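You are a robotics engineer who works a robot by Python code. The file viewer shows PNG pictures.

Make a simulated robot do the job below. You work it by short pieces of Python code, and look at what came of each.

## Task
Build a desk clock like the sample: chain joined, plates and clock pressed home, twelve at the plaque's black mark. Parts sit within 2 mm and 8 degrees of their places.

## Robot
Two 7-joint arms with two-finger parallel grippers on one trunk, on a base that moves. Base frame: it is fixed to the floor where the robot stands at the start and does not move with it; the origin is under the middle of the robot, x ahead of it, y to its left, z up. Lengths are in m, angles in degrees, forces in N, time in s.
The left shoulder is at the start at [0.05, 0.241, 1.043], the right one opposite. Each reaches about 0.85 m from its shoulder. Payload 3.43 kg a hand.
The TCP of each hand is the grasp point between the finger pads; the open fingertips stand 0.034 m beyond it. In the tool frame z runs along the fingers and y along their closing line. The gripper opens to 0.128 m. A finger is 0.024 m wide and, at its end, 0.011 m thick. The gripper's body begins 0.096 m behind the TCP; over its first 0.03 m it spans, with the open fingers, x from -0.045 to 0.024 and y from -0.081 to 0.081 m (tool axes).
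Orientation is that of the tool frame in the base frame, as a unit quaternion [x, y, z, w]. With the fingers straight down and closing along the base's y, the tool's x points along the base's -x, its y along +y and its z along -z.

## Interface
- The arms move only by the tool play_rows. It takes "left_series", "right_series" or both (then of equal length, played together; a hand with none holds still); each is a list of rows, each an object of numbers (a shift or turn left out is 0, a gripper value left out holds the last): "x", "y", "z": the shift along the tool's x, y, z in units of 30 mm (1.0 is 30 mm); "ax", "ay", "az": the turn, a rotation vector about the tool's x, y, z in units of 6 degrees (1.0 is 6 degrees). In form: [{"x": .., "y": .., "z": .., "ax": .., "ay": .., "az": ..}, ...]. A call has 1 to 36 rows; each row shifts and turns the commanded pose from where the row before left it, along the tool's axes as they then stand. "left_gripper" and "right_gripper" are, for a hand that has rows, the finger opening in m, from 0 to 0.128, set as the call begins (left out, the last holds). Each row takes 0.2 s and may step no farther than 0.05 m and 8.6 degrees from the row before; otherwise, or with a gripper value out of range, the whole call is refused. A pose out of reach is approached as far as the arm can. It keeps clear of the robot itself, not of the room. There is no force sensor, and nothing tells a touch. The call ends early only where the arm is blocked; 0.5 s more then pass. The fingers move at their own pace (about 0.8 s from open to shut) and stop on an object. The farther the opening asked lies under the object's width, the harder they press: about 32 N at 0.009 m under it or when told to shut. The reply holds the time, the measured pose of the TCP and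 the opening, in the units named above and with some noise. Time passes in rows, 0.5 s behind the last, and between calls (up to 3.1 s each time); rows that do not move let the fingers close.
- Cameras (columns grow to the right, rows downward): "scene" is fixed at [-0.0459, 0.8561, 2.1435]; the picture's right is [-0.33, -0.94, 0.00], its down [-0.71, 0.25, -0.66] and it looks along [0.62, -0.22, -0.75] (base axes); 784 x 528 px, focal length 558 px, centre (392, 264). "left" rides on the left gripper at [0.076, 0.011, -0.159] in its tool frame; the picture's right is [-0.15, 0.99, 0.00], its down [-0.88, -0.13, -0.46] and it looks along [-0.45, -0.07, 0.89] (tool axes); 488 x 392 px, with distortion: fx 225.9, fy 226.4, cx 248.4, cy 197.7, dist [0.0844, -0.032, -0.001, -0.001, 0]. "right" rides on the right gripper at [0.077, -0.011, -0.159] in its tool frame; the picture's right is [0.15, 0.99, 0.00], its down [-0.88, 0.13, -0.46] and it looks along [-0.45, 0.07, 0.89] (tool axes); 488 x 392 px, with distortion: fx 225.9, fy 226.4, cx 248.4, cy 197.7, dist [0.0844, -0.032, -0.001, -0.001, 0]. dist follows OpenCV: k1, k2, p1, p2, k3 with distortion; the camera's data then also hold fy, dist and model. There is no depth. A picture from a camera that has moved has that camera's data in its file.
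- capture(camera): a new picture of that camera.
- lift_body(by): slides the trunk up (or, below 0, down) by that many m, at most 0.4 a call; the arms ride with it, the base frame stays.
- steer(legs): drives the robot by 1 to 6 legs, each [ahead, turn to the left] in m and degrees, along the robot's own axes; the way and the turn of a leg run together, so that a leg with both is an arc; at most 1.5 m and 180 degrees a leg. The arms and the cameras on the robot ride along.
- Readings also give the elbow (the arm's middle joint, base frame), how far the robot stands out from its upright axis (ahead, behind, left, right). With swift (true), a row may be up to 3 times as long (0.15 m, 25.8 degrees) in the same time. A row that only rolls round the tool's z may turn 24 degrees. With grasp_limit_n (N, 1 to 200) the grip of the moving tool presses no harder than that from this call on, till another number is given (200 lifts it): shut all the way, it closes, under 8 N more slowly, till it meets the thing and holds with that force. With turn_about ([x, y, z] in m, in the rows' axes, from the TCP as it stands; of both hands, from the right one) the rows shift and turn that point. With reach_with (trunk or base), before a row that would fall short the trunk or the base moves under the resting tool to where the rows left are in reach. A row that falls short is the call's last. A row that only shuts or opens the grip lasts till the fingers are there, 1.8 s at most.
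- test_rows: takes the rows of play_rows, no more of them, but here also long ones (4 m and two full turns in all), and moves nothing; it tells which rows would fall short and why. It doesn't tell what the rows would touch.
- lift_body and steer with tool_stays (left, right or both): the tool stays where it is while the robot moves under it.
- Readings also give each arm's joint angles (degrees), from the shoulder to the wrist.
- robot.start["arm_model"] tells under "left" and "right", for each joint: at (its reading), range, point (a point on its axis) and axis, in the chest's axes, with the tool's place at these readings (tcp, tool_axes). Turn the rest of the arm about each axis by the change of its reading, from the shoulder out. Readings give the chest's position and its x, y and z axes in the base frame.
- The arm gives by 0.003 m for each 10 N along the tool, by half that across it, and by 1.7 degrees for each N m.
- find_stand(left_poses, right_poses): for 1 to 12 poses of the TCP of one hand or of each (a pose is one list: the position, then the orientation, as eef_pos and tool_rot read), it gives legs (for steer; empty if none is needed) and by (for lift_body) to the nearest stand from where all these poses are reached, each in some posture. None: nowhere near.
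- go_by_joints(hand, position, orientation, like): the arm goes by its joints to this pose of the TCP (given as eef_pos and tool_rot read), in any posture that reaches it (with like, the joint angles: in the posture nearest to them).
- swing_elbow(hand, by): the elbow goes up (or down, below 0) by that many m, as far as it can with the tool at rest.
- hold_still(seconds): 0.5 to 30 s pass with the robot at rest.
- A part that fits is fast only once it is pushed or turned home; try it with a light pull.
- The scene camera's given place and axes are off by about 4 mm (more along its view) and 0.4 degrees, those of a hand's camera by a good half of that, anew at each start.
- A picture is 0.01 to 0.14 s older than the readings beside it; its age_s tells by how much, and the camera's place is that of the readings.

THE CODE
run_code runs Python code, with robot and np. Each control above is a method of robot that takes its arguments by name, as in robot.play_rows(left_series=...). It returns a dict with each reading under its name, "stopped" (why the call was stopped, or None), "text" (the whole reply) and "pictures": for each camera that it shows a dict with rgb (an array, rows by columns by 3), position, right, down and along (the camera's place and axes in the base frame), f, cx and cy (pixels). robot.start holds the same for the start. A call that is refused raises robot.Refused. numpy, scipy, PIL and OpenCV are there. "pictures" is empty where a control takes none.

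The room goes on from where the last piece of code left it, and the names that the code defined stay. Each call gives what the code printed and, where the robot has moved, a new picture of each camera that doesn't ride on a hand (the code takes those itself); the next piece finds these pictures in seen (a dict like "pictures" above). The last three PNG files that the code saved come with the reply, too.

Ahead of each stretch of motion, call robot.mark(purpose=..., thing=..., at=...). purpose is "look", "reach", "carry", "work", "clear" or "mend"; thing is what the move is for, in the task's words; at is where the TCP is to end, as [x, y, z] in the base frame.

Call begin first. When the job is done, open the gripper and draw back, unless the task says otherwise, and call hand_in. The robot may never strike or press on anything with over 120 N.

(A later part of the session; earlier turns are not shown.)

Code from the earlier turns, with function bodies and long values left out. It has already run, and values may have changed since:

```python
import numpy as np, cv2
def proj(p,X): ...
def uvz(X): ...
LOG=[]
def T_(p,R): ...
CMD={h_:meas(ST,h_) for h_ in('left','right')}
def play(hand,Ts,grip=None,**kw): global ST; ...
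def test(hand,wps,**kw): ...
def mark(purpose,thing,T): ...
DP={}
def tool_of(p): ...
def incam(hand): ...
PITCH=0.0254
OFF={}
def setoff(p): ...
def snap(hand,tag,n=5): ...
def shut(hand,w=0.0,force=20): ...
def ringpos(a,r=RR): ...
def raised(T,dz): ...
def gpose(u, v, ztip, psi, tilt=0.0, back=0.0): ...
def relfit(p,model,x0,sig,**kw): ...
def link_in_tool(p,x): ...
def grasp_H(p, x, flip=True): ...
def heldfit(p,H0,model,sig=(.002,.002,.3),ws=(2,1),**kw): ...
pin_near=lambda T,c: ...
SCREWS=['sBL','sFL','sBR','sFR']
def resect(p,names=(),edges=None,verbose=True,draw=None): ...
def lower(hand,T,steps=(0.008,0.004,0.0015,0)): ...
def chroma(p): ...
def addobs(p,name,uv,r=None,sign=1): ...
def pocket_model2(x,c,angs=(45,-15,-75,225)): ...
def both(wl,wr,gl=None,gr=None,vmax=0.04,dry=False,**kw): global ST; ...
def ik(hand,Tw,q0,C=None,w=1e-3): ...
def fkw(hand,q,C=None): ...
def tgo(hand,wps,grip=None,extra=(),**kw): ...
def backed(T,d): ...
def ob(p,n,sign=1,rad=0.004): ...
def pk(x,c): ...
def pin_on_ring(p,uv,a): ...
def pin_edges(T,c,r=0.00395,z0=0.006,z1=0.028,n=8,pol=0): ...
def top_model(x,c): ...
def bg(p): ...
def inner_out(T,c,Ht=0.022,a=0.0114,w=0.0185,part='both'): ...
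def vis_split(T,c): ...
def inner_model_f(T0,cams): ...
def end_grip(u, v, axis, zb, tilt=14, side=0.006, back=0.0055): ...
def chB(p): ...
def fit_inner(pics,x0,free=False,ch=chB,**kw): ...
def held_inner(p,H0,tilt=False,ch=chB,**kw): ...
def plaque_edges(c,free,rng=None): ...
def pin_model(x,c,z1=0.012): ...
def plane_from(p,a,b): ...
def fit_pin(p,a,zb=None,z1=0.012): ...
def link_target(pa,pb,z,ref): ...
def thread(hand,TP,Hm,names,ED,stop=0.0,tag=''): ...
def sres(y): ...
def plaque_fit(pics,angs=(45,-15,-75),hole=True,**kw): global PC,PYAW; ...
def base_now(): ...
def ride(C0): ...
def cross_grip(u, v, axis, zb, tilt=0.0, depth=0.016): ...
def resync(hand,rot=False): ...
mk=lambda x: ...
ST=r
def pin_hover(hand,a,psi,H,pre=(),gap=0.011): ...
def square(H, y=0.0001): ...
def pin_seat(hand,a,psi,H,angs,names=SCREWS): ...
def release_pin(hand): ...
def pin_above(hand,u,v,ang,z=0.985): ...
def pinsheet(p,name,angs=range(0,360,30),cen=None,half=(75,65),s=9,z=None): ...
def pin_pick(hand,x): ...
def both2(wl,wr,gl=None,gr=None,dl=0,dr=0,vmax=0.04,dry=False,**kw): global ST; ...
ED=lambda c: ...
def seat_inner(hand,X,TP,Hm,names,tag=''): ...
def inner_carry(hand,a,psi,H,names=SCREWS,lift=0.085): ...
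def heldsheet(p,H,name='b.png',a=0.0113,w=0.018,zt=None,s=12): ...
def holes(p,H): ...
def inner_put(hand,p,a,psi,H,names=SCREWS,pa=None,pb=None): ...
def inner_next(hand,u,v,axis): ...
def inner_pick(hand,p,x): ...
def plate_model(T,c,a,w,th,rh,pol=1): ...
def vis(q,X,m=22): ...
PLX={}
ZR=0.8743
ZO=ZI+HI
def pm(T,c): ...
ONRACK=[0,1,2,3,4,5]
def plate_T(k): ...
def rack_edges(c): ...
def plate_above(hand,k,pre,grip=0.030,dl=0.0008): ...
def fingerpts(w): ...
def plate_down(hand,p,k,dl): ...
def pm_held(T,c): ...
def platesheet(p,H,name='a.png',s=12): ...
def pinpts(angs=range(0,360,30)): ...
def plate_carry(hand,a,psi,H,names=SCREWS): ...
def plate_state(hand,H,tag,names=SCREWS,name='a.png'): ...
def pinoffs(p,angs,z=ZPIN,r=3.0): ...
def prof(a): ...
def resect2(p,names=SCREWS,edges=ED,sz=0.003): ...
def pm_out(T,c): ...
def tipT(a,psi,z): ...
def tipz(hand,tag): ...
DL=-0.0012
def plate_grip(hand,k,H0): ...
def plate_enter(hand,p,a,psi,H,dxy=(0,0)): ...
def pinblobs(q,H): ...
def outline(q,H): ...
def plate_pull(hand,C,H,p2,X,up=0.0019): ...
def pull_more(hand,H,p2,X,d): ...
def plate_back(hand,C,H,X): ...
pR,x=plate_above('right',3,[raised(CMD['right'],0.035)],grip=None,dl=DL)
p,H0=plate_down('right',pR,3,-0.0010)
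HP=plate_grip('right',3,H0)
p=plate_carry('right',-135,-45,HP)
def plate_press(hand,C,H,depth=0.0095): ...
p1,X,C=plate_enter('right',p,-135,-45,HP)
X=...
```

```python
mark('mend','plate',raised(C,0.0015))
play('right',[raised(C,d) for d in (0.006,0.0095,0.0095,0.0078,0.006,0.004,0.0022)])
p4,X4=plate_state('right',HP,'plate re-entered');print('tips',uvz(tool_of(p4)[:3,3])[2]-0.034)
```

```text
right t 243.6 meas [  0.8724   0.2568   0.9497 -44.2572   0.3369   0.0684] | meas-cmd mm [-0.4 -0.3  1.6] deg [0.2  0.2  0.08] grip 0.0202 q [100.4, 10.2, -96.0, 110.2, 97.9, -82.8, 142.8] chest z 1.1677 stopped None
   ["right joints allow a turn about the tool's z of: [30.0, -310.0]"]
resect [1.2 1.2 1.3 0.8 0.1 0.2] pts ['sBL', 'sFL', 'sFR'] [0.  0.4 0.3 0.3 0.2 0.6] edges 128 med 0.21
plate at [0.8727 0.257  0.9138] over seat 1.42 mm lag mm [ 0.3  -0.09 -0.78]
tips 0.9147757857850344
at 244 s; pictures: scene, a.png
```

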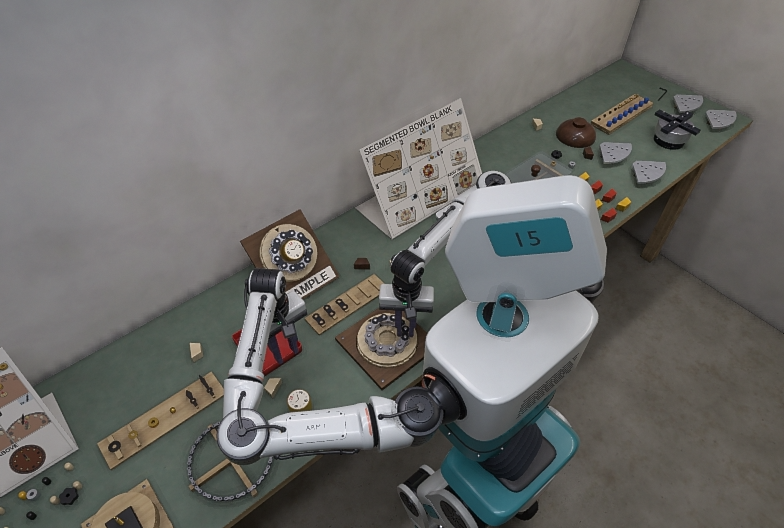

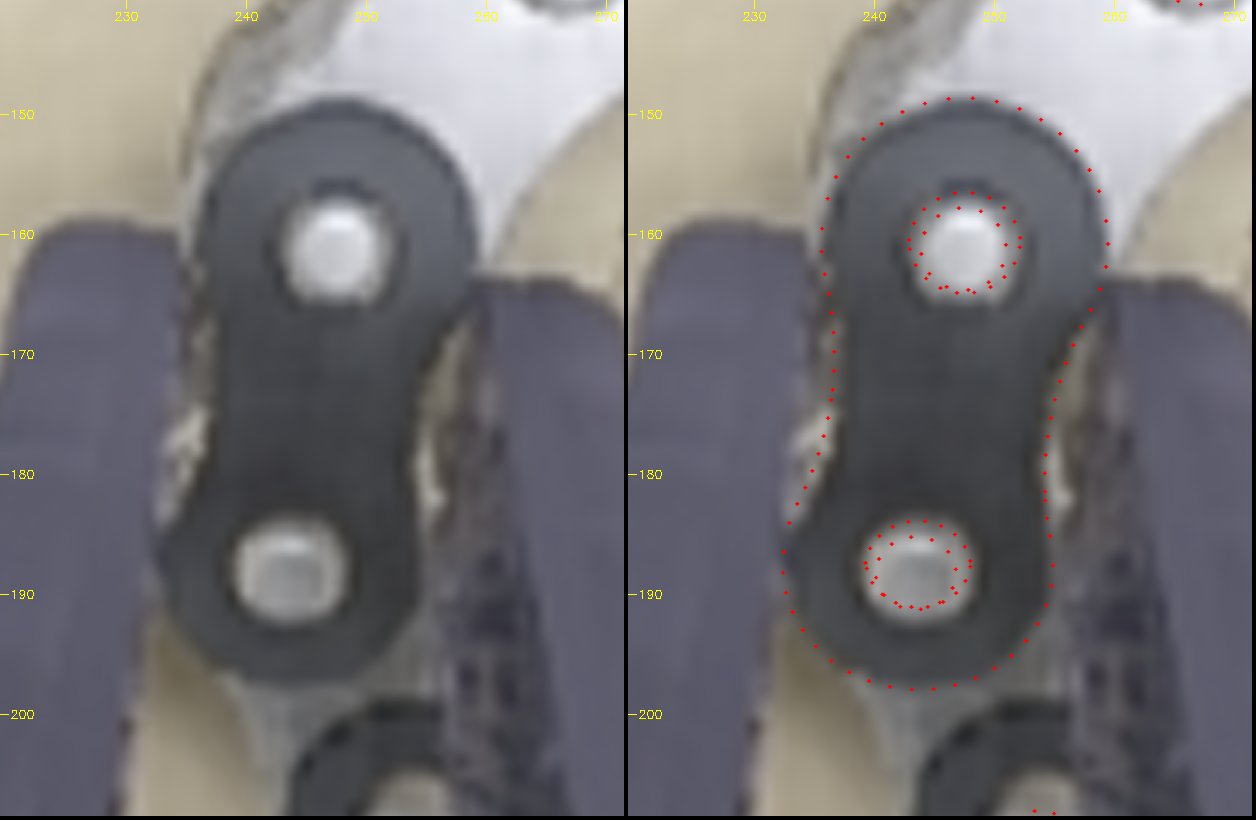

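```python
shut('right',0.025,30);shut('right',0,30)
p5=snap('right','regripped',8);resect(p5,SCREWS,ED)
zt=uvz(tool_of(p5)[:3,3])[2];HP2=HP.copy();HP2[2,3]=zt-(ZO+0.00066)
HP2=heldfit(p5,HP2,pm_out,sig=(.002,.002,.01),minc=3);print(HP2[:3,3],ST['right_grip_width'])
C=raised(C,HP2[2,3]-HP[2,3]-0.0005);OFF['right']=(OFF['right'][0]-[0,0,0.0005*0],OFF['right'][1]);HP=HP2
mark('work','plate',raised(C,0.001))
play('right',[raised(C,d) for d in (0,-0.003,-0.007,-0.0105)])
p2,X=plate_state('right',HP,'plate pressed');print('tips',uvz(tool_of(p2)[:3,3])[2]-0.034,'in grip',outline(p2,HP))
p3,X3,rise,d,o=plate_pull('right',C,HP,p2,X,0.0031)
```

```text
right t 244.3 meas [  0.8724   0.2568   0.9497 -44.2572   0.3369   0.0684] | meas-cmd mm [-0.4 -0.4  1.6] deg [0.2  0.2  0.08] grip 0.0252 q [100.4, 10.2, -96.0, 110.3, 97.9, -82.8, 142.8] chest z 1.1676 stopped None
   ["right joints allow a turn about the tool's z of: [30.0, -310.0]"]
right t 245.1 meas [  0.8724   0.2568   0.9497 -44.2572   0.3369   0.0684] | meas-cmd mm [-0.4 -0.3  1.6] deg [0.2  0.2  0.08] grip 0.0202 q [100.4, 10.2, -96.0, 110.3, 97.9, -82.8, 142.8] chest z 1.1677 stopped None
   ["right joints allow a turn about the tool's z of: [30.0, -310.0]"]
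resect [1.2 1.2 1.3 0.7 0.2 0.2] pts ['sBL', 'sFL', 'sFR'] [0.1 0.4 0.3 0.3 0.2 0.6] edges 128 med 0.21
fit [-0.0002 -0.0001  0.    ] sd [0.0001 0.0001 0.01  ] n 27 med px 0.09
[-0.0001  0.0001  0.0357] 0.0202
right t 246.2 meas [  0.8721   0.2559   0.948  -44.2575   0.3141   0.1807] | meas-cmd mm [-0.7 -1.3 12.3] deg [0.2  0.18 0.19] grip 0.0202 q [100.0, 10.2, -96.1, 110.0, 97.7, -82.8, 142.6] chest z 1.1679 stopped None
   ["right joints allow a turn about the tool's z of: [30.0, -310.0]"]
resect [ 0.7  1.7 -1.1 -0.   0.1  0.2] pts ['sBL', 'sFL', 'sFR'] [0.2 0.5 0.3 0.3 0.3 0.5] edges 129 med 0.22
plate at [0.8731 0.257  0.9124] over seat -0.04 mm lag mm [ 0.49 -0.09 10.96]
tips 0.9140766127576261 in grip [ 0.0004 -0.0088]
right t 247.3 meas [  0.874    0.2569   0.9508 -44.2572   0.3369   0.0684] | meas-cmd mm [ 1.2 -0.3  1.5] deg [0.2  0.2  0.08] grip 0.0202 q [100.3, 10.2, -95.7, 110.2, 98.0, -83.1, 142.8] chest z 1.1669 stopped None
   ["right joints allow a turn about the tool's z of: [30.0, -310.0]"]
resect [ 1.5  0.4  0.5  0.4 -0.   0.2] pts ['sBL', 'sFL', 'sFR'] [0.1 0.5 0.3 0.2 0.2 0.6] edges 129 med 0.20
plate at [0.8729 0.2571 0.9139] over seat 1.52 mm lag mm [ 0.23  0.01 -1.04]
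rise 1.56 mm; pins moved px [ 0.04 -0.51  0.08 -0.84] (loose would be -0.70 in rows); plate moved in grip mm [-0.01  0.01]
at 247 s; pictures: scene, a.png, b.png
```

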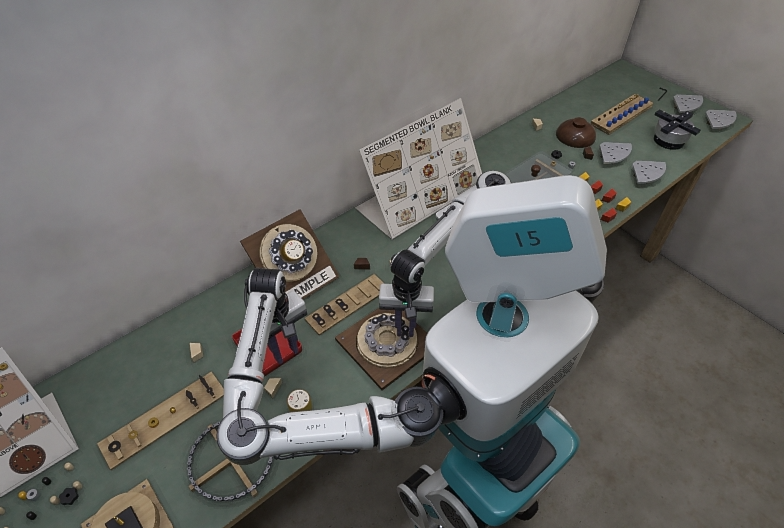

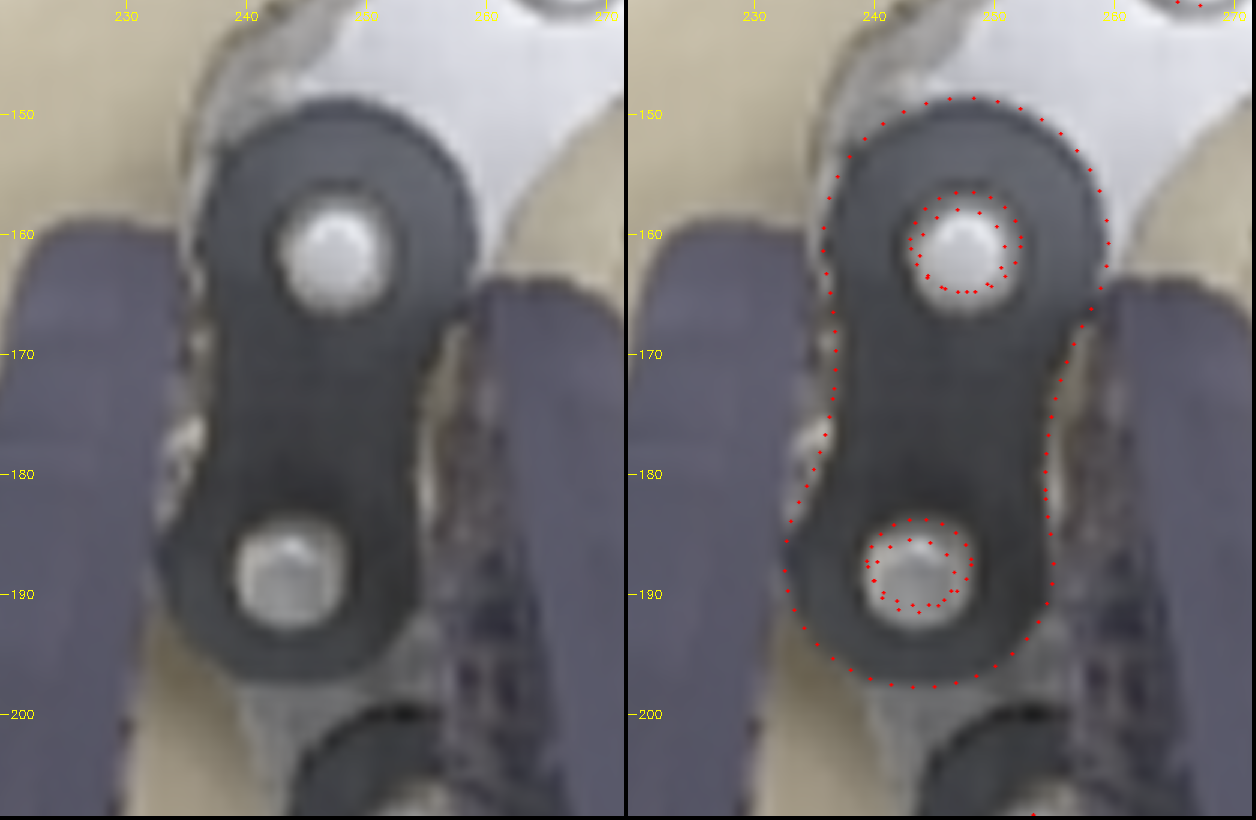

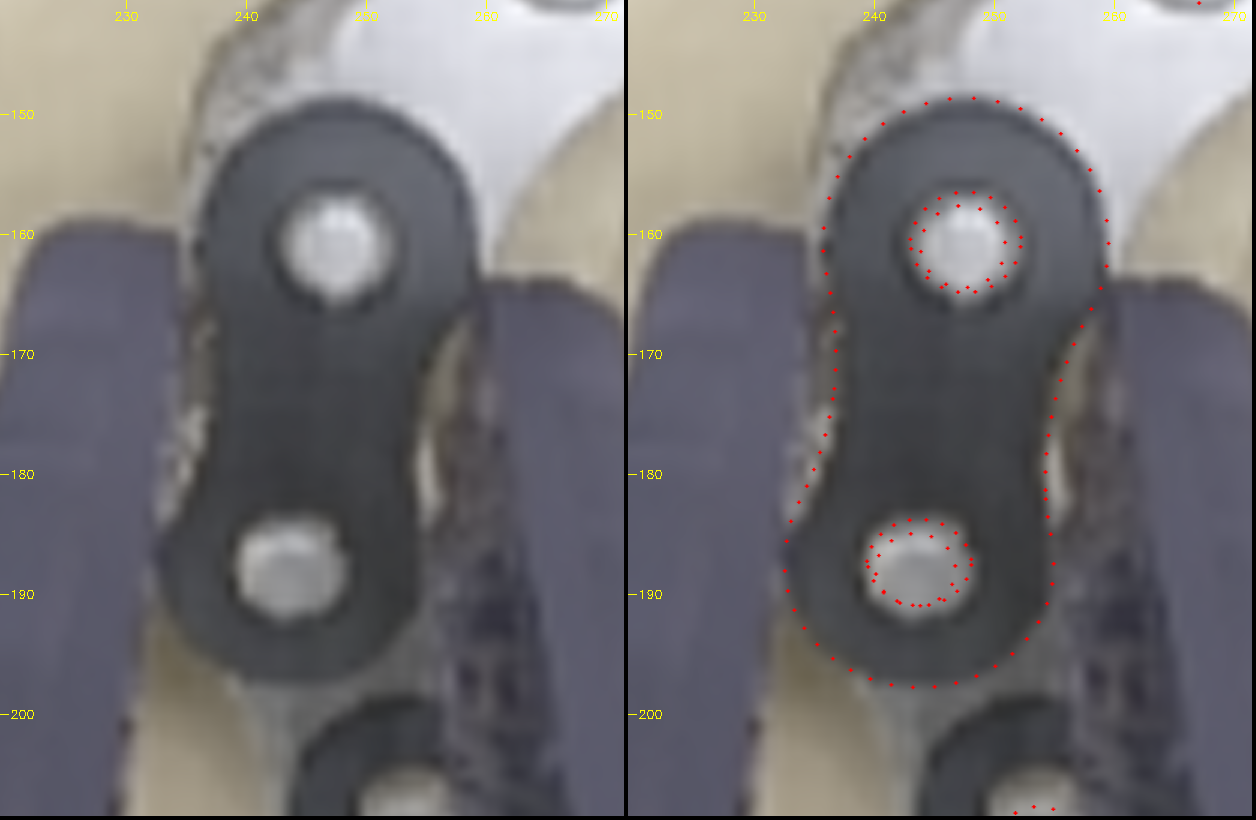

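```python
for q in LOG[101:]: 
    if q['hand']=='right' and 'plate' in str(q.get('tag')) or q.get('tag') in('regripped','gripped','pulled','before grip'):
        if q['id'] not in DP or 'over' in q['tag'] or 'around' in q['tag'] or 'gripped plate' in q['tag']: continue
        H=T_([0,0,0.0345],np.diag([1.,-1,-1]));o=outline(q,H)/1000;H=H@T_([o[0],o[1],0],np.eye(3));ci=incam('right')
        hc=proj(ci,[(H@[s*PITCH/2,0,.0015,1])[:3] for s in(1,-1)]);pb=pinblobs(q,H)
        print(q['id'],'%-20s'%q['tag'],'tips %.2f'%((uvz(tool_of(q)[:3,3])[2]-.034)*1000),'outline',np.round(o*1000,2),'pin-hole px',np.round((pb-hc).ravel(),2))
def pm_all(T,c):
    E=pm(T,c);loc=(E[:,:3]-T[:3,3])@T[:3,:3];r=np.minimum(np.hypot(loc[:,0]-PITCH/2,loc[:,1]),np.hypot(loc[:,0]+PITCH/2,loc[:,1]))
    return E[(r>0.006)]
ids=[q['id'] for q in LOG if q['id'] in DP and q['id']>=117 and uvz(q['tcp'])[0]<1.0];print(ids)
```

```text
103 plate on pins        tips 918.09 outline [-0.36 -0.02] pin-hole px [-0.1  -1.49 -0.32 -1.2 ]
104 plate recentred      tips 914.01 outline [-0.35  0.03] pin-hole px [ 0.08  0.29 -0.39  0.85]
105 plate pressed        tips 913.93 outline [-0.33  0.03] pin-hole px [ 0.26  0.51 -0.44  0.93]
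106 plate pulled         tips 916.65 outline [-0.35 -0.03] pin-hole px [ 0.03 -0.6  -0.23 -0.4 ]
107 plate let go         tips 915.26 outline [0.12 0.07] pin-hole px [ 0.27  0.41 -0.    0.69]
108 plate let go b       tips 915.26 outline [0.12 0.06] pin-hole px [ 0.26  0.41 -0.01  0.7 ]
114 before grip          tips 914.57 outline [0.41 0.3 ] pin-hole px [ 0.31  1.26 -0.26  1.42]
115 gripped              tips 914.68 outline [0.31 0.33] pin-hole px [0.37 1.25 0.06 1.49]
116 pulled               tips 915.92 outline [0.28 0.27] pin-hole px [ 0.37  1.17 -0.05  1.48]
117 plate -75 done       tips 913.43 outline [-0.03  0.2 ] pin-hole px [ 0.09  1.06 -0.25  1.38]
123 plate on pins -15    tips 916.46 outline [-0.29  0.37] pin-hole px [0.45 0.36 0.46 0.52]
124 plate pressed        tips 914.17 outline [-0.47  0.24] pin-hole px [-0.02  1.22  0.21  1.66]
125 plate pulled         tips 914.39 outline [-0.52  0.28] pin-hole px [-0.02  1.14  0.28  1.6 ]
126 plate pulled         tips 916.20 outline [-0.5   0.27] pin-hole px [-0.05  1.15  0.27  1.64]
127 plate set back       tips 914.29 outline [-0.44  0.28] pin-hole px [-0.03  1.17  0.26  1.68]
128 plate done           tips 913.35 outline [-0.88 -0.27] pin-hole px [0.22 1.09 0.22 1.67]
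133 plate on pins -135   tips 915.52 outline [ 0.24 -0.  ] pin-hole px [-0.06  0.29 -0.4   0.46]
134 plate pressed        tips 914.05 outline [0.23 0.03] pin-hole px [-0.09  0.84 -0.49  1.05]
135 plate pulled         tips 915.91 outline [0.26 0.01] pin-hole px [ 0.03  0.26 -0.28  0.23]
136 plate re-entered     tips 914.78 outline [0.28 0.05] pin-hole px [ 0.14  0.45 -0.15  0.57]
137 regripped            tips 914.78 outline [0.35 0.02] pin-hole px [ 0.11  0.54 -0.1   0.62]
138 plate pressed        tips 914.08 outline [0.34 0.07] pin-hole px [ 0.09  0.79 -0.33  1.07]
139 plate pulled         tips 915.64 outline [0.33 0.01] pin-hole px [ 0.07  0.27 -0.31  0.23]
[117, 122, 123, 124, 125, 126, 127, 128, 132, 133, 134, 135, 136, 137, 138, 139]
at 247 s; pictures: none, as the robot has not moved
```

```python
mark('mend','plate',CMD['right'])
play('right',[raised(CMD['right'],0.0007)],grip=0.025)
shut('right',0,30)
p5=snap('right','regripped',8);resect(p5,SCREWS,ED)
def depthpx(q):
    H=T_([0,0,0.0345],np.diag([1.,-1,-1]));o=outline(q,H)/1000;H=H@T_([o[0],o[1],0],np.eye(3));ci=incam(q['hand'])
    hc=proj(ci,[(H@[s*PITCH/2,0,.0015,1])[:3] for s in(1,-1)]);pb=pinblobs(q,H)
    print(q['id'],'%-20s'%q['tag'],'tips %.2f'%((uvz(tool_of(q)[:3,3])[2]-.034)*1000),'outline',np.round(o*1000,2),'pin-hole px',np.round((pb-hc).ravel(),2));return pb-hc
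depthpx(p5);print(ST['right_grip_width']);platesheet(p5,HP)
```

```text
right t 248.1 meas [  0.874    0.2569   0.9511 -44.2572   0.3369   0.0684] | meas-cmd mm [ 1.2 -0.3  1.1] deg [0.2  0.2  0.08] grip 0.0251 q [100.3, 10.2, -95.7, 110.2, 98.0, -83.1, 142.8] chest z 1.1671 stopped None
   ["right joints allow a turn about the tool's z of: [30.0, -310.0]"]
right t 248.7 meas [  0.874    0.2569   0.9511 -44.2572   0.3369   0.0684] | meas-cmd mm [ 1.2 -0.3  1.1] deg [0.2  0.2  0.08] grip 0.0202 q [100.3, 10.2, -95.7, 110.2, 98.0, -83.1, 142.8] chest z 1.1671 stopped None
   ["right joints allow a turn about the tool's z of: [30.0, -310.0]"]
resect [ 1.5  0.4  0.4  0.5 -0.1  0.2] pts ['sBL', 'sFL', 'sFR'] [0.1 0.5 0.3 0.2 0.1 0.6] edges 128 med 0.19
140 regripped            tips 916.03 outline [0.78 0.31] pin-hole px [0.34 0.58 0.06 0.57]
0.0202
at 249 s; pictures: scene, a.png
```

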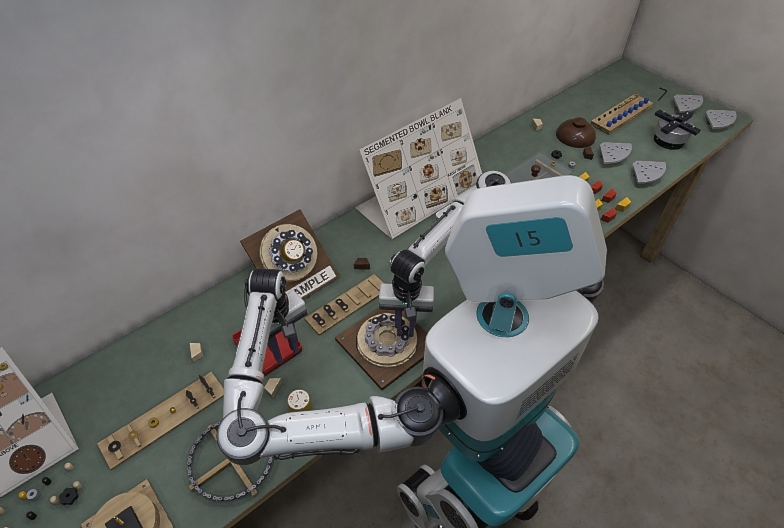

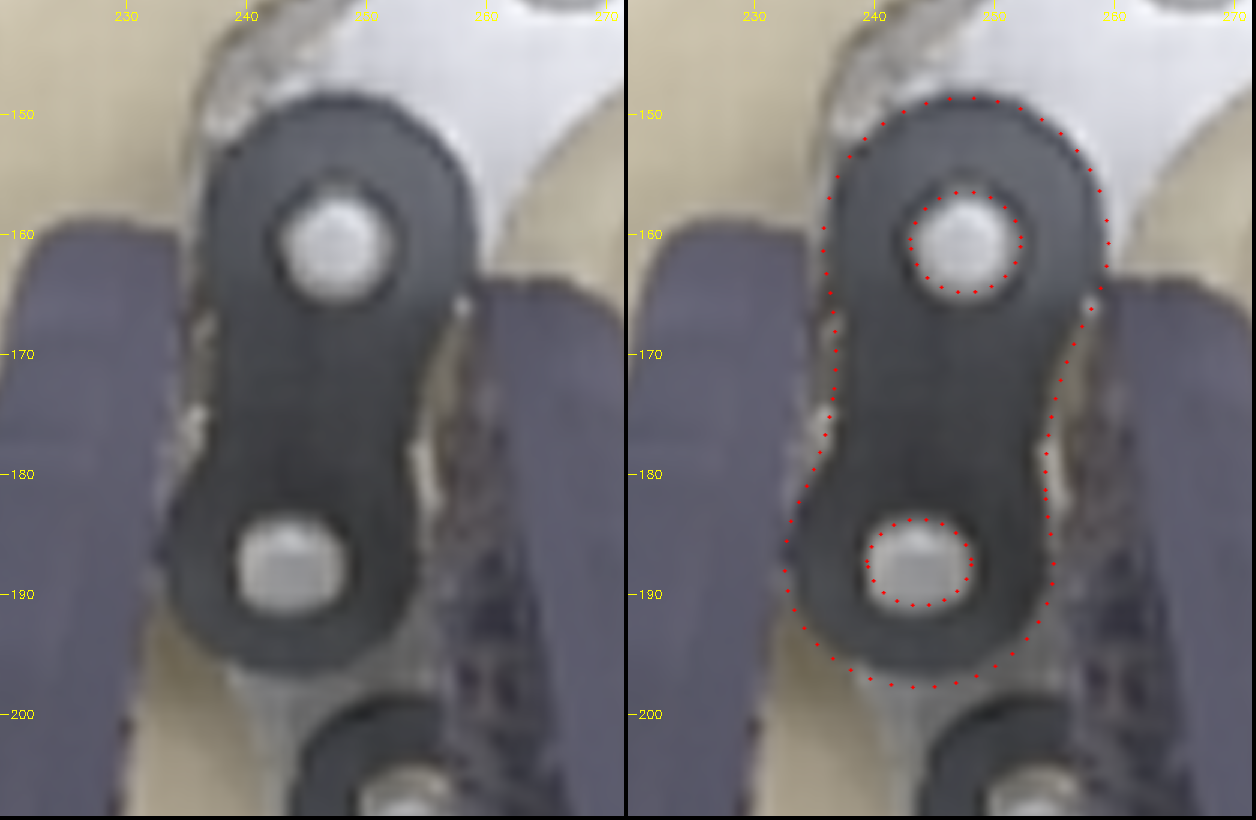

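```python
HP=T_([0,0,0.0362],np.diag([1.,-1,-1]));HP=heldfit(p5,HP,pm_out,sig=(.002,.002,.01),minc=3)
setoff(p5);C=CMD['right'].copy();C[2,3]=ZO+HP[2,3]-OFF['right'][0][2]
mark('work','plate',raised(C,0.001))
play('right',[raised(C,d) for d in (0,-0.003,-0.007,-0.011)])
p2,X=plate_state('right',HP,'plate pressed');depthpx(p2)
p3,X3,rise,d,o=plate_pull('right',C,HP,p2,X,0.0022);depthpx(p3)
```

```text
fit [ 0.0003  0.0001 -0.0001] sd [0.0001 0.0001 0.01  ] n 27 med px 0.10
off [-0.18 -0.    0.08] [-0.09 -0.22  0.13]
right t 249.8 meas [  0.8718   0.2572   0.9485 -44.3704   0.4032   0.3161] | meas-cmd mm [-1.  0. 11.] deg [0.08 0.27 0.33] grip 0.0203 q [100.0, 10.2, -95.9, 110.1, 97.4, -83.0, 142.8] chest z 1.1679 stopped None
   ["right joints allow a turn about the tool's z of: [30.0, -310.0]"]
resect [0.9 1.2 0.9 0.5 0.2 0.3] pts ['sBL', 'sFL', 'sFR'] [0.1 0.4 0.4 0.2 0.3 0.6] edges 127 med 0.22
plate at [0.8726 0.2574 0.9123] over seat -0.11 mm lag mm [-0.13  0.13 10.89]
141 plate pressed        tips 914.49 outline [0.63 0.36] pin-hole px [0.51 1.05 0.23 1.21]
right t 251.6 meas [  0.8736   0.2568   0.9509 -44.257    0.1123   0.0228] | meas-cmd mm [ 0.8 -0.4  0.3] deg [ 0.2  -0.02  0.03] grip 0.0202 q [100.2, 10.3, -95.4, 110.1, 98.1, -83.5, 142.7] chest z 1.1665 stopped None
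   ["right joints allow a turn about the tool's z of: [30.0, -310.0]"]
resect [ 1.3 -0.3 -0.4  0.2  0.   0.1] pts ['sBL', 'sFL', 'sFR'] [0.3 0.4 0.3 0.2 0.3 0.7] edges 128 med 0.22
plate at [0.8725 0.2573 0.9153] over seat 2.88 mm lag mm [0.05 0.1  0.79]
rise 2.99 mm; pins moved px [-0.01 -0.03 -0.06  0.04] (loose would be -1.35 in rows); plate moved in grip mm [-0.03 -0.08]
142 plate pulled         tips 917.48 outline [0.58 0.29] pin-hole px [0.45 0.96 0.11 1.19]
at 252 s; pictures: scene, a.png, b.png
```

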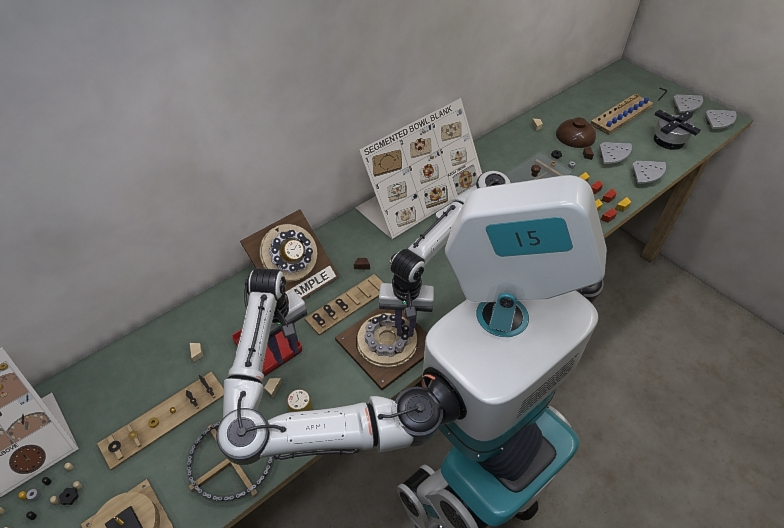

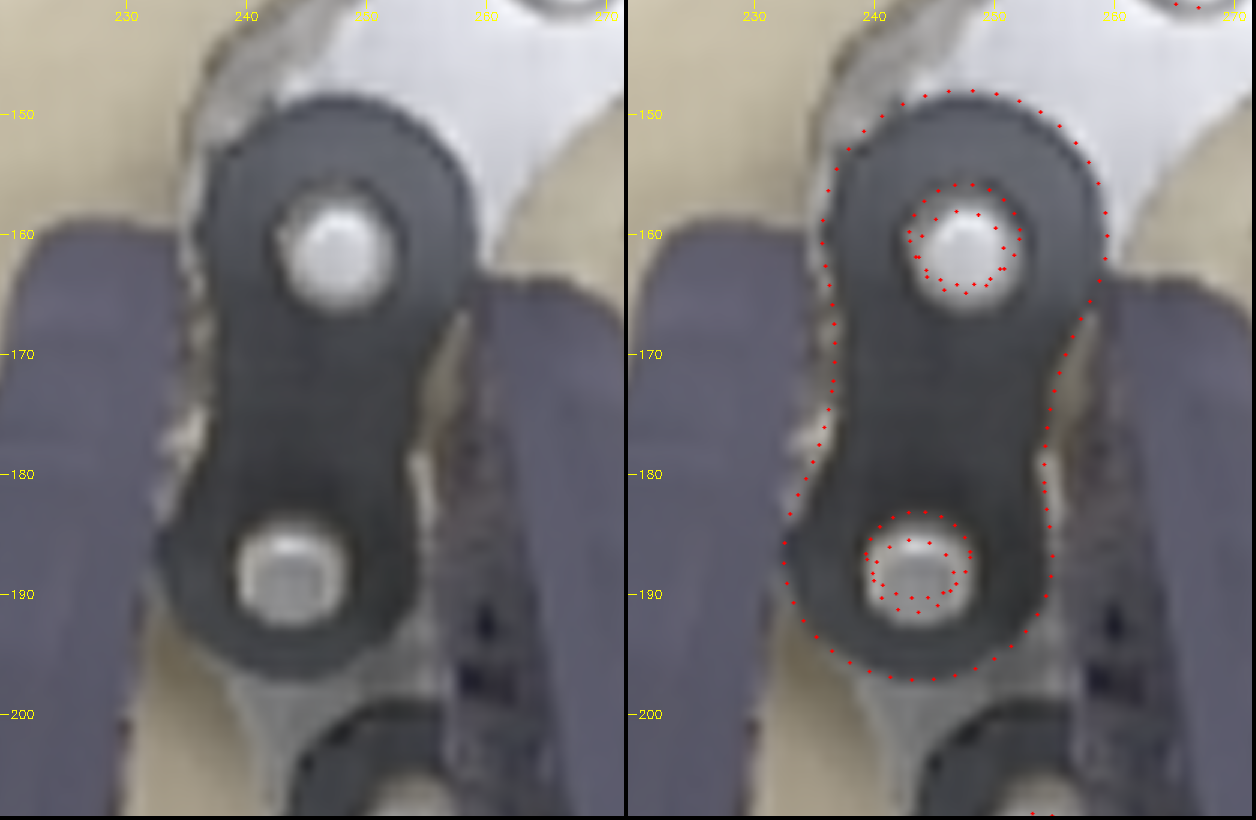

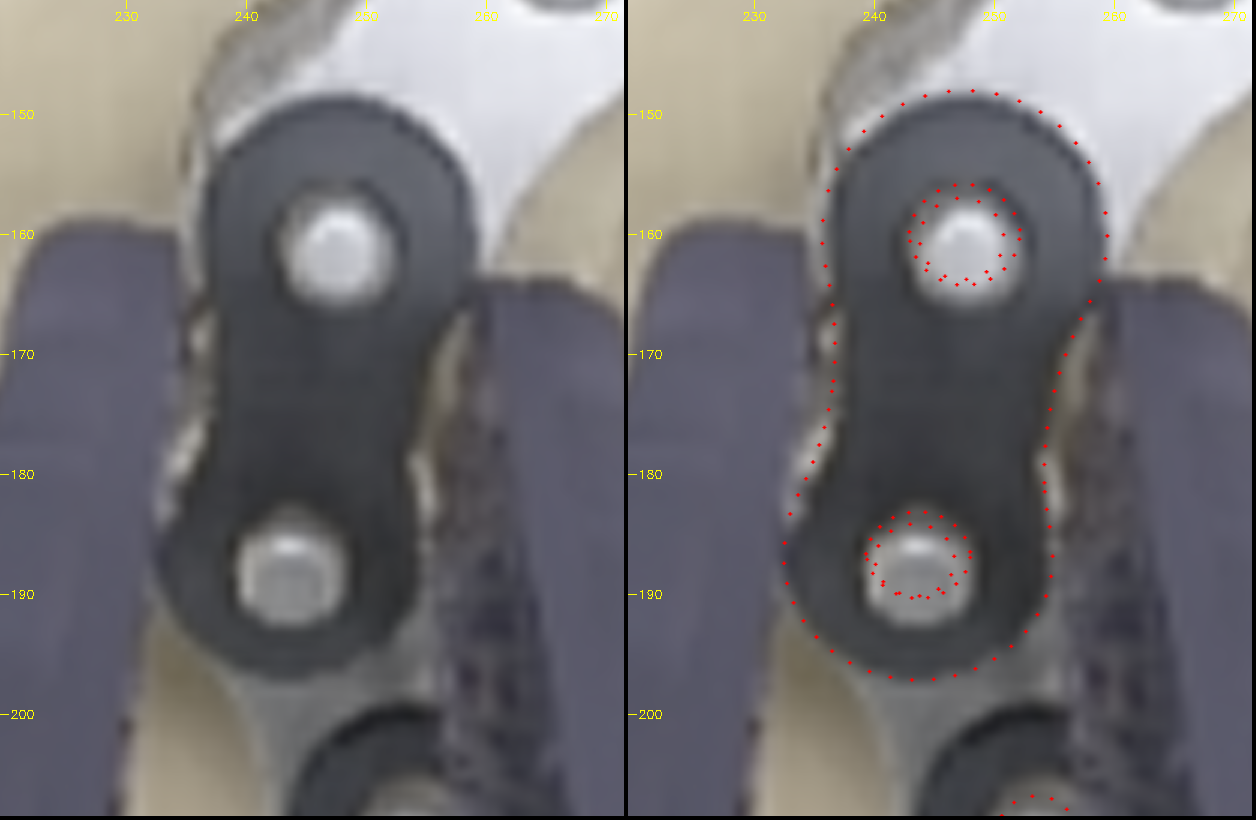

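```python
q=plate_back('right',C,HP,X)
for k,a,psi in [(2,45,-45),(1,105,15),(0,165,75)]:
    g=gpose(*PLX[k][:2],ZR+0.0018,PLX[k][2]);tg=gpose(*ringpos(a),ZO-0.012,psi)
    print(k,a);test('right',[raised(CMD['right'],0.04),raised(g,0.075),g,raised(g,0.075),raised(tg,0.05),tg])
```

```text
right t 252.3 meas [  0.8721   0.2566   0.9484 -44.2572   0.2018   0.1579] | meas-cmd mm [-0.7 -0.5  1.1] deg [0.2  0.07 0.17] grip 0.0202 q [100.0, 10.2, -95.7, 110.2, 97.6, -83.2, 142.9] chest z 1.1666 stopped None
   ["right joints allow a turn about the tool's z of: [30.0, -310.0]"]
resect [-0.   0.7  0.3  0.7  0.1  0.3] pts ['sBL', 'sFL', 'sFR'] [0.1 0.4 0.4 0.2 0.2 0.6] edges 129 med 0.21
plate at [0.8726 0.2573 0.9124] over seat -0.01 mm lag mm [0.04 0.03 1.2 ]
back to within 0.10 mm
right t 253.7 meas [  0.8729   0.2575   0.9482 -44.2568   0.3597  -0.0439] | meas-cmd mm [0.1 0.3 0.9] deg [ 0.2   0.22 -0.03] grip 0.03 q [99.9, 10.2, -95.8, 110.2, 97.5, -83.1, 142.9] chest z 1.1666 stopped None
   ["right joints allow a turn about the tool's z of: [30.0, -310.0]"]
resect [1.2 0.5 1.5 0.6 0.4 0.1] pts ['sBL', 'sFL', 'sFR'] [0.2 0.3 0.3 0.1 0.3 0.7] edges 120 med 0.22
2 45
20 every row is in reach
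1 105
19 right hand would fall short: row 8, 9 (row 8: the arm would meet the robot's body; short by 0.016 m and 2.0 degrees; another posture of the arm reaches the last pose; with reach_with the robot looks for a place from which the rows are in reach)
0 165
24 right hand would fall short: row 7, 8, 9 (row 7: the arm would meet the robot's body; short by 0.015 m and 3.0 degrees; another posture of the arm reaches the last pose; with reach_with the robot looks for a place from which the rows are in reach)
at 254 s; pictures: scene, b.png, c.png
```

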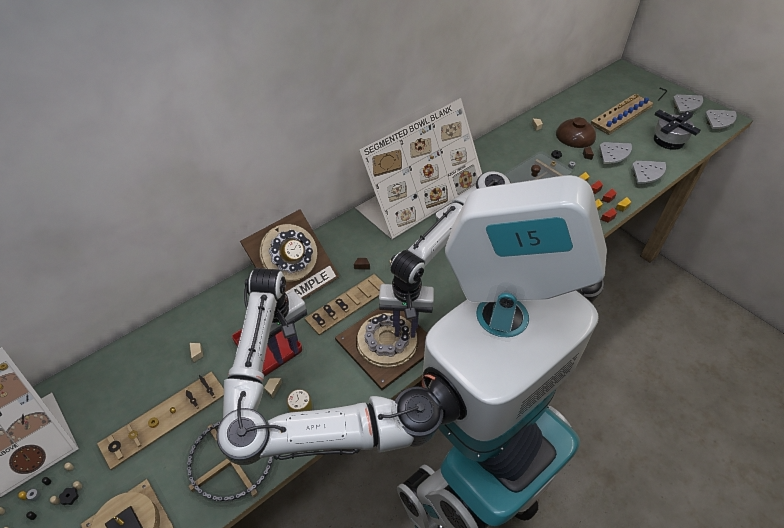

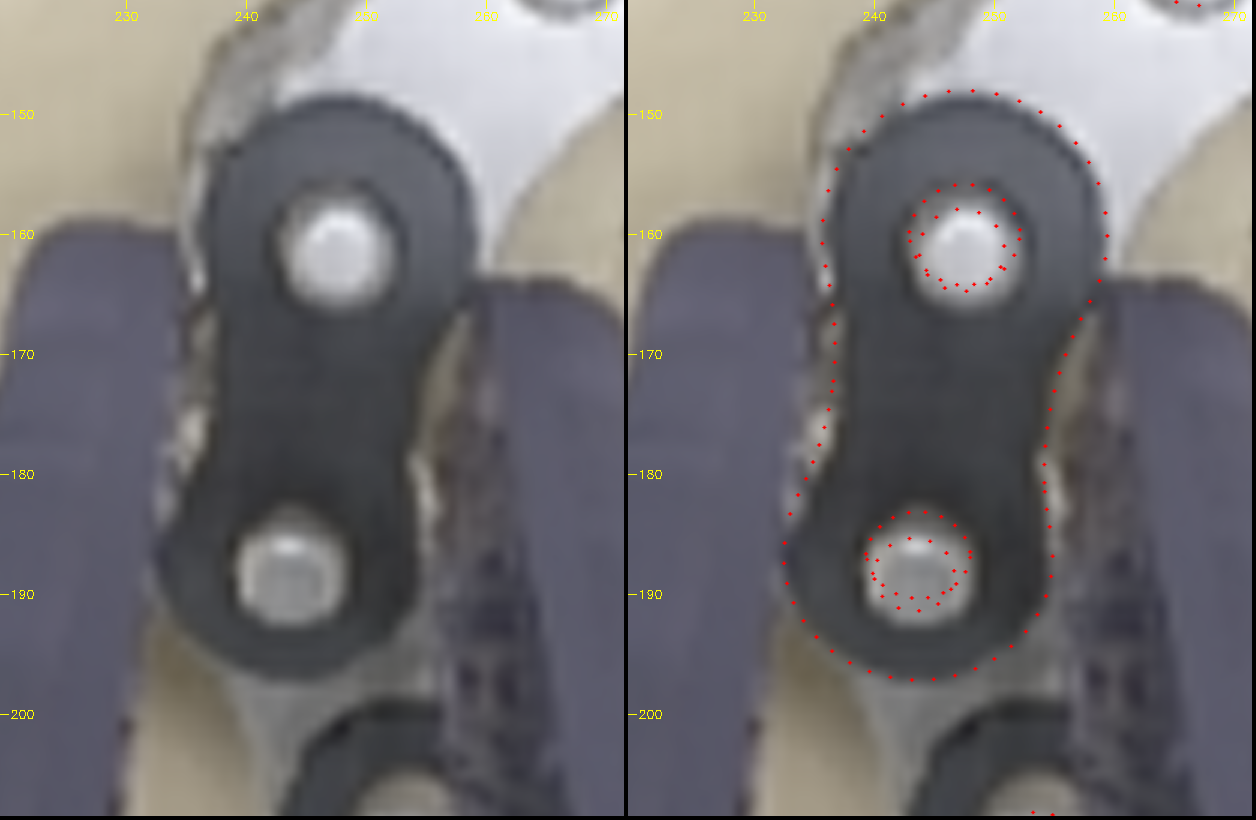

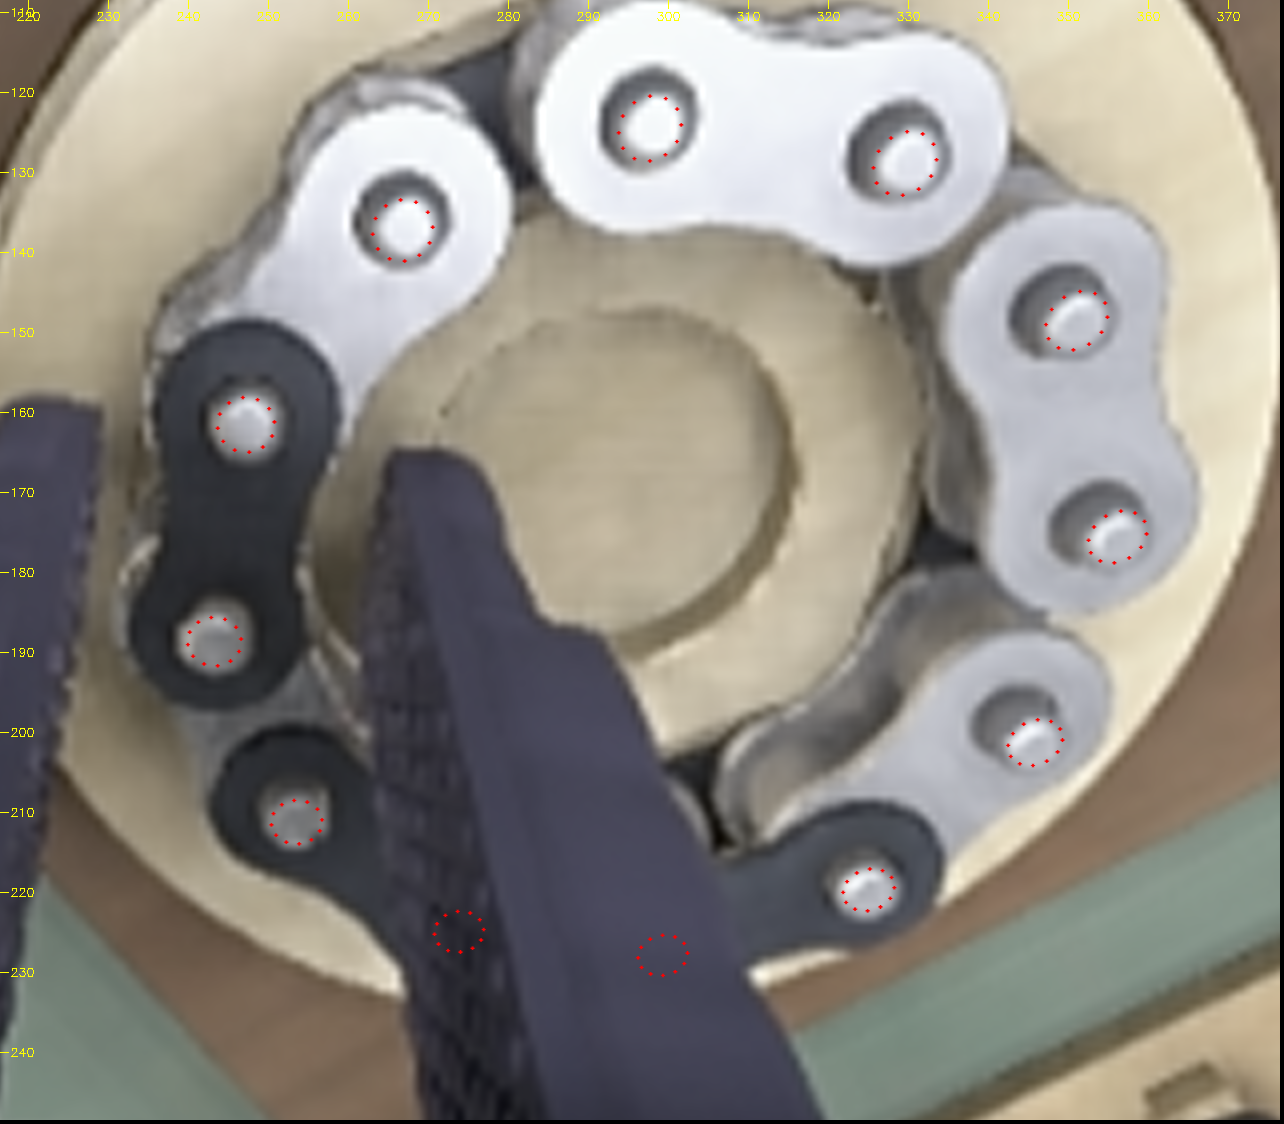

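```python
DL=-0.0018
pR,x=plate_above('right',2,[raised(CMD['right'],0.035)],grip=None,dl=DL)
assert np.abs(x-PLX[2])[:2].max()<0.0008
p,H0=plate_down('right',pR,2,-0.0018)
```

```text
10 every row is in reach
right t 256.1 meas [ 1.0809  0.3111  0.9249  0.0167 -0.0212 -0.1126] | meas-cmd mm [-0.1  0.1  0.8] deg [ 0.09 -0.02 -0.11] grip 0.03 q [91.9, -11.8, -95.5, 43.8, 95.5, -87.4, 54.9] chest z 1.1647 stopped None
   ["right joints allow a turn about the tool's z of: [120.0, -220.0]"]
resect [ 1.2  0.5 -0.3 -0.9 -0.1  1.3] pts ['sBL', 'sBR'] [-0.1  0.2 -0.1 -0. ] edges 273 med 0.13
fit [ 1.081   0.311  -0.2034] sd [0.0001 0.     0.2067] n 112 med px 0.10
vs stored [ 0.06 -0.03 -0.13]
off [-0.74  0.47  0.97] [-0.11 -0.12  0.01]
right t 257.3 meas [ 1.0821  0.3101  0.9094 -0.0959 -0.0211 -0.1126] | meas-cmd mm [ 0.4 -0.5  0.3] deg [-0.02  0.1  -0.22] grip 0.03 q [90.4, -11.8, -96.0, 43.6, 94.6, -86.1, 54.8] chest z 1.1647 stopped None
   ["right joints allow a turn about the tool's z of: [120.0, -220.0]"]
resect [ 0.6  1.1 -1.9 -0.5 -0.1  0.4] pts ['sBL', 'sBR'] [-0.2  0.2 -0.3 -0. ] edges 270 med 0.13
[[ 1.     -0.0019 -0.0019  0.0003]
 [-0.0019 -1.     -0.      0.0007]
 [-0.0019  0.     -1.      0.0357]
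 [ 0.      0.      0.      1.    ]] tips under the plate by -1.73 mm
at 257 s; pictures: scene, a.png, b.png
```

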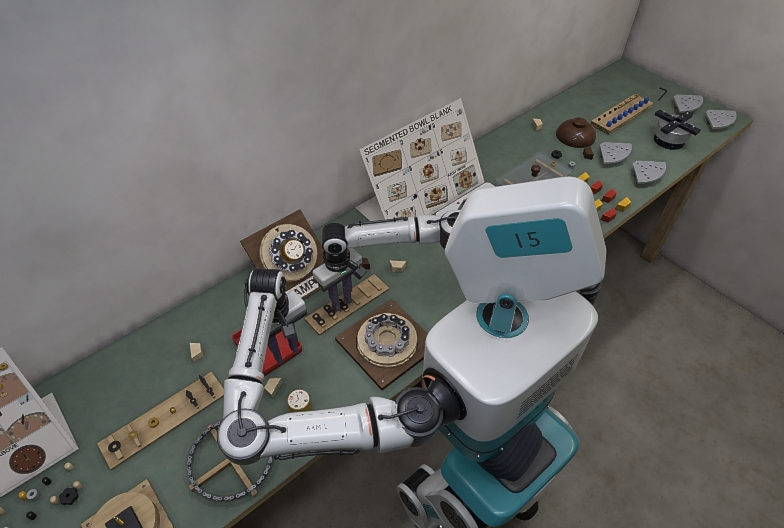

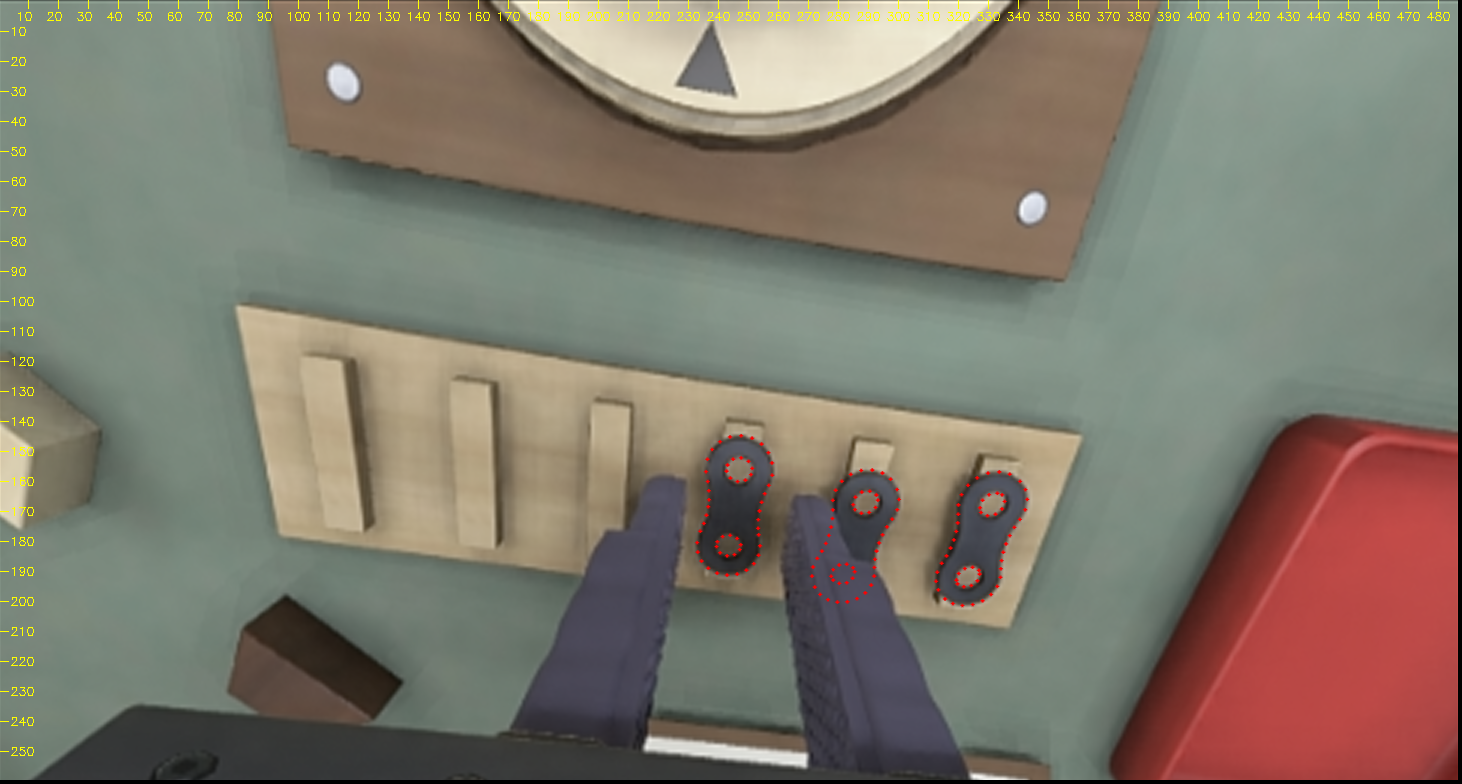

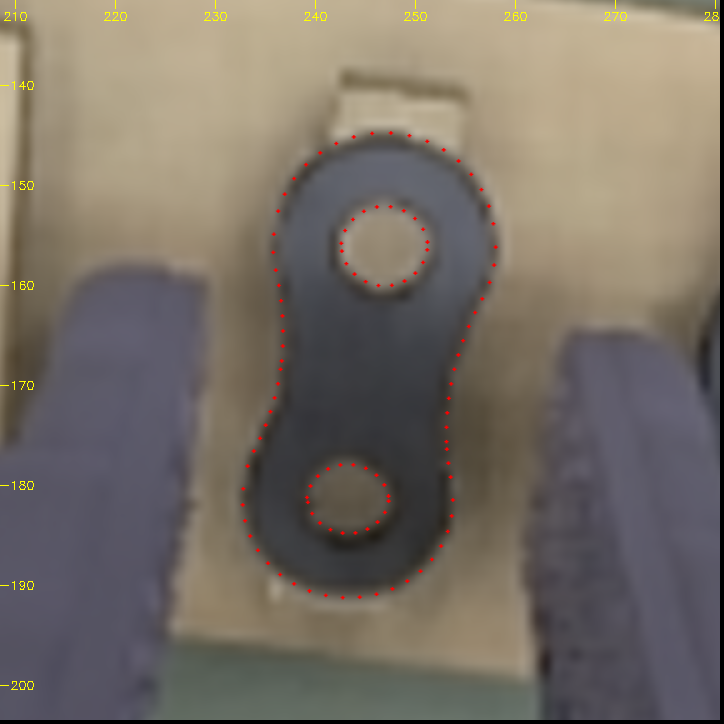

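```python
def plate_grip(hand,k,dz=0.):
    play(hand,[raised(CMD[hand],dz)],grip=0,grasp_limit_n=30)
    p=snap(hand,'gripped plate',8)
    if k in ONRACK: ONRACK.remove(k)
    if ONRACK: resect(p,SCREWS,lambda c:np.vstack([rack_edges(c),plaque_edges(c,[])]))
    else: resect(p,SCREWS,lambda c:plaque_edges(c,[]))
    H0=np.linalg.inv(tool_of(p))@plate_T(k)
    H=T_([H0[0,3],0,H0[2,3]],np.diag([1.,-1,-1]))
    H=heldfit(p,H,pm_held,sig=(.002,.002,.01),minc=3);print(np.round(H[:3,3],4),ST[hand+'_grip_width']);platesheet(p,H,'c.png')
    return H
HP=plate_grip('right',2,0.0003)
if ST['right_grip_width']>0.0215:
    print('still closing');HP=plate_grip('right',2,0.)
assert 0.0195<ST['right_grip_width']<0.021 and 0.0355<HP[2,3]<0.0365
p=plate_carry('right',45,-45,HP);print(outline(p,HP))
```

```text
right t 258.1 meas [ 1.0821  0.3101  0.9092 -0.0959 -0.0211 -0.1126] | meas-cmd mm [ 0.4 -0.5 -0.2] deg [-0.02  0.1  -0.22] grip 0.02 q [90.4, -11.8, -96.0, 43.6, 94.5, -86.1, 54.8] chest z 1.1647 stopped None
   ["right joints allow a turn about the tool's z of: [120.0, -220.0]"]
resect [ 0.2  1.2 -1.3 -0.5  0.3 -0.5] pts ['sBL', 'sBR'] [-0.  -0.1 -0.6 -0.8] edges 197 med 0.17
fit [-0.0003 -0.     -0.0001] sd [0.0001 0.0001 0.01  ] n 67 med px 0.11
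[0.0003 0.     0.0353] 0.02
Traceback (most recent call last):
  File "code150", line 14, in <module>
    assert 0.0195<ST['right_grip_width']<0.021 and 0.0355<HP[2,3]<0.0365
           ^^^^^^^^^^^^^^^^^^^^^^^^^^^^^^^^^^^^^^^^^^^^^^^^^^^^^^^^^^^^^
AssertionError
at 258 s; pictures: scene, c.png
```

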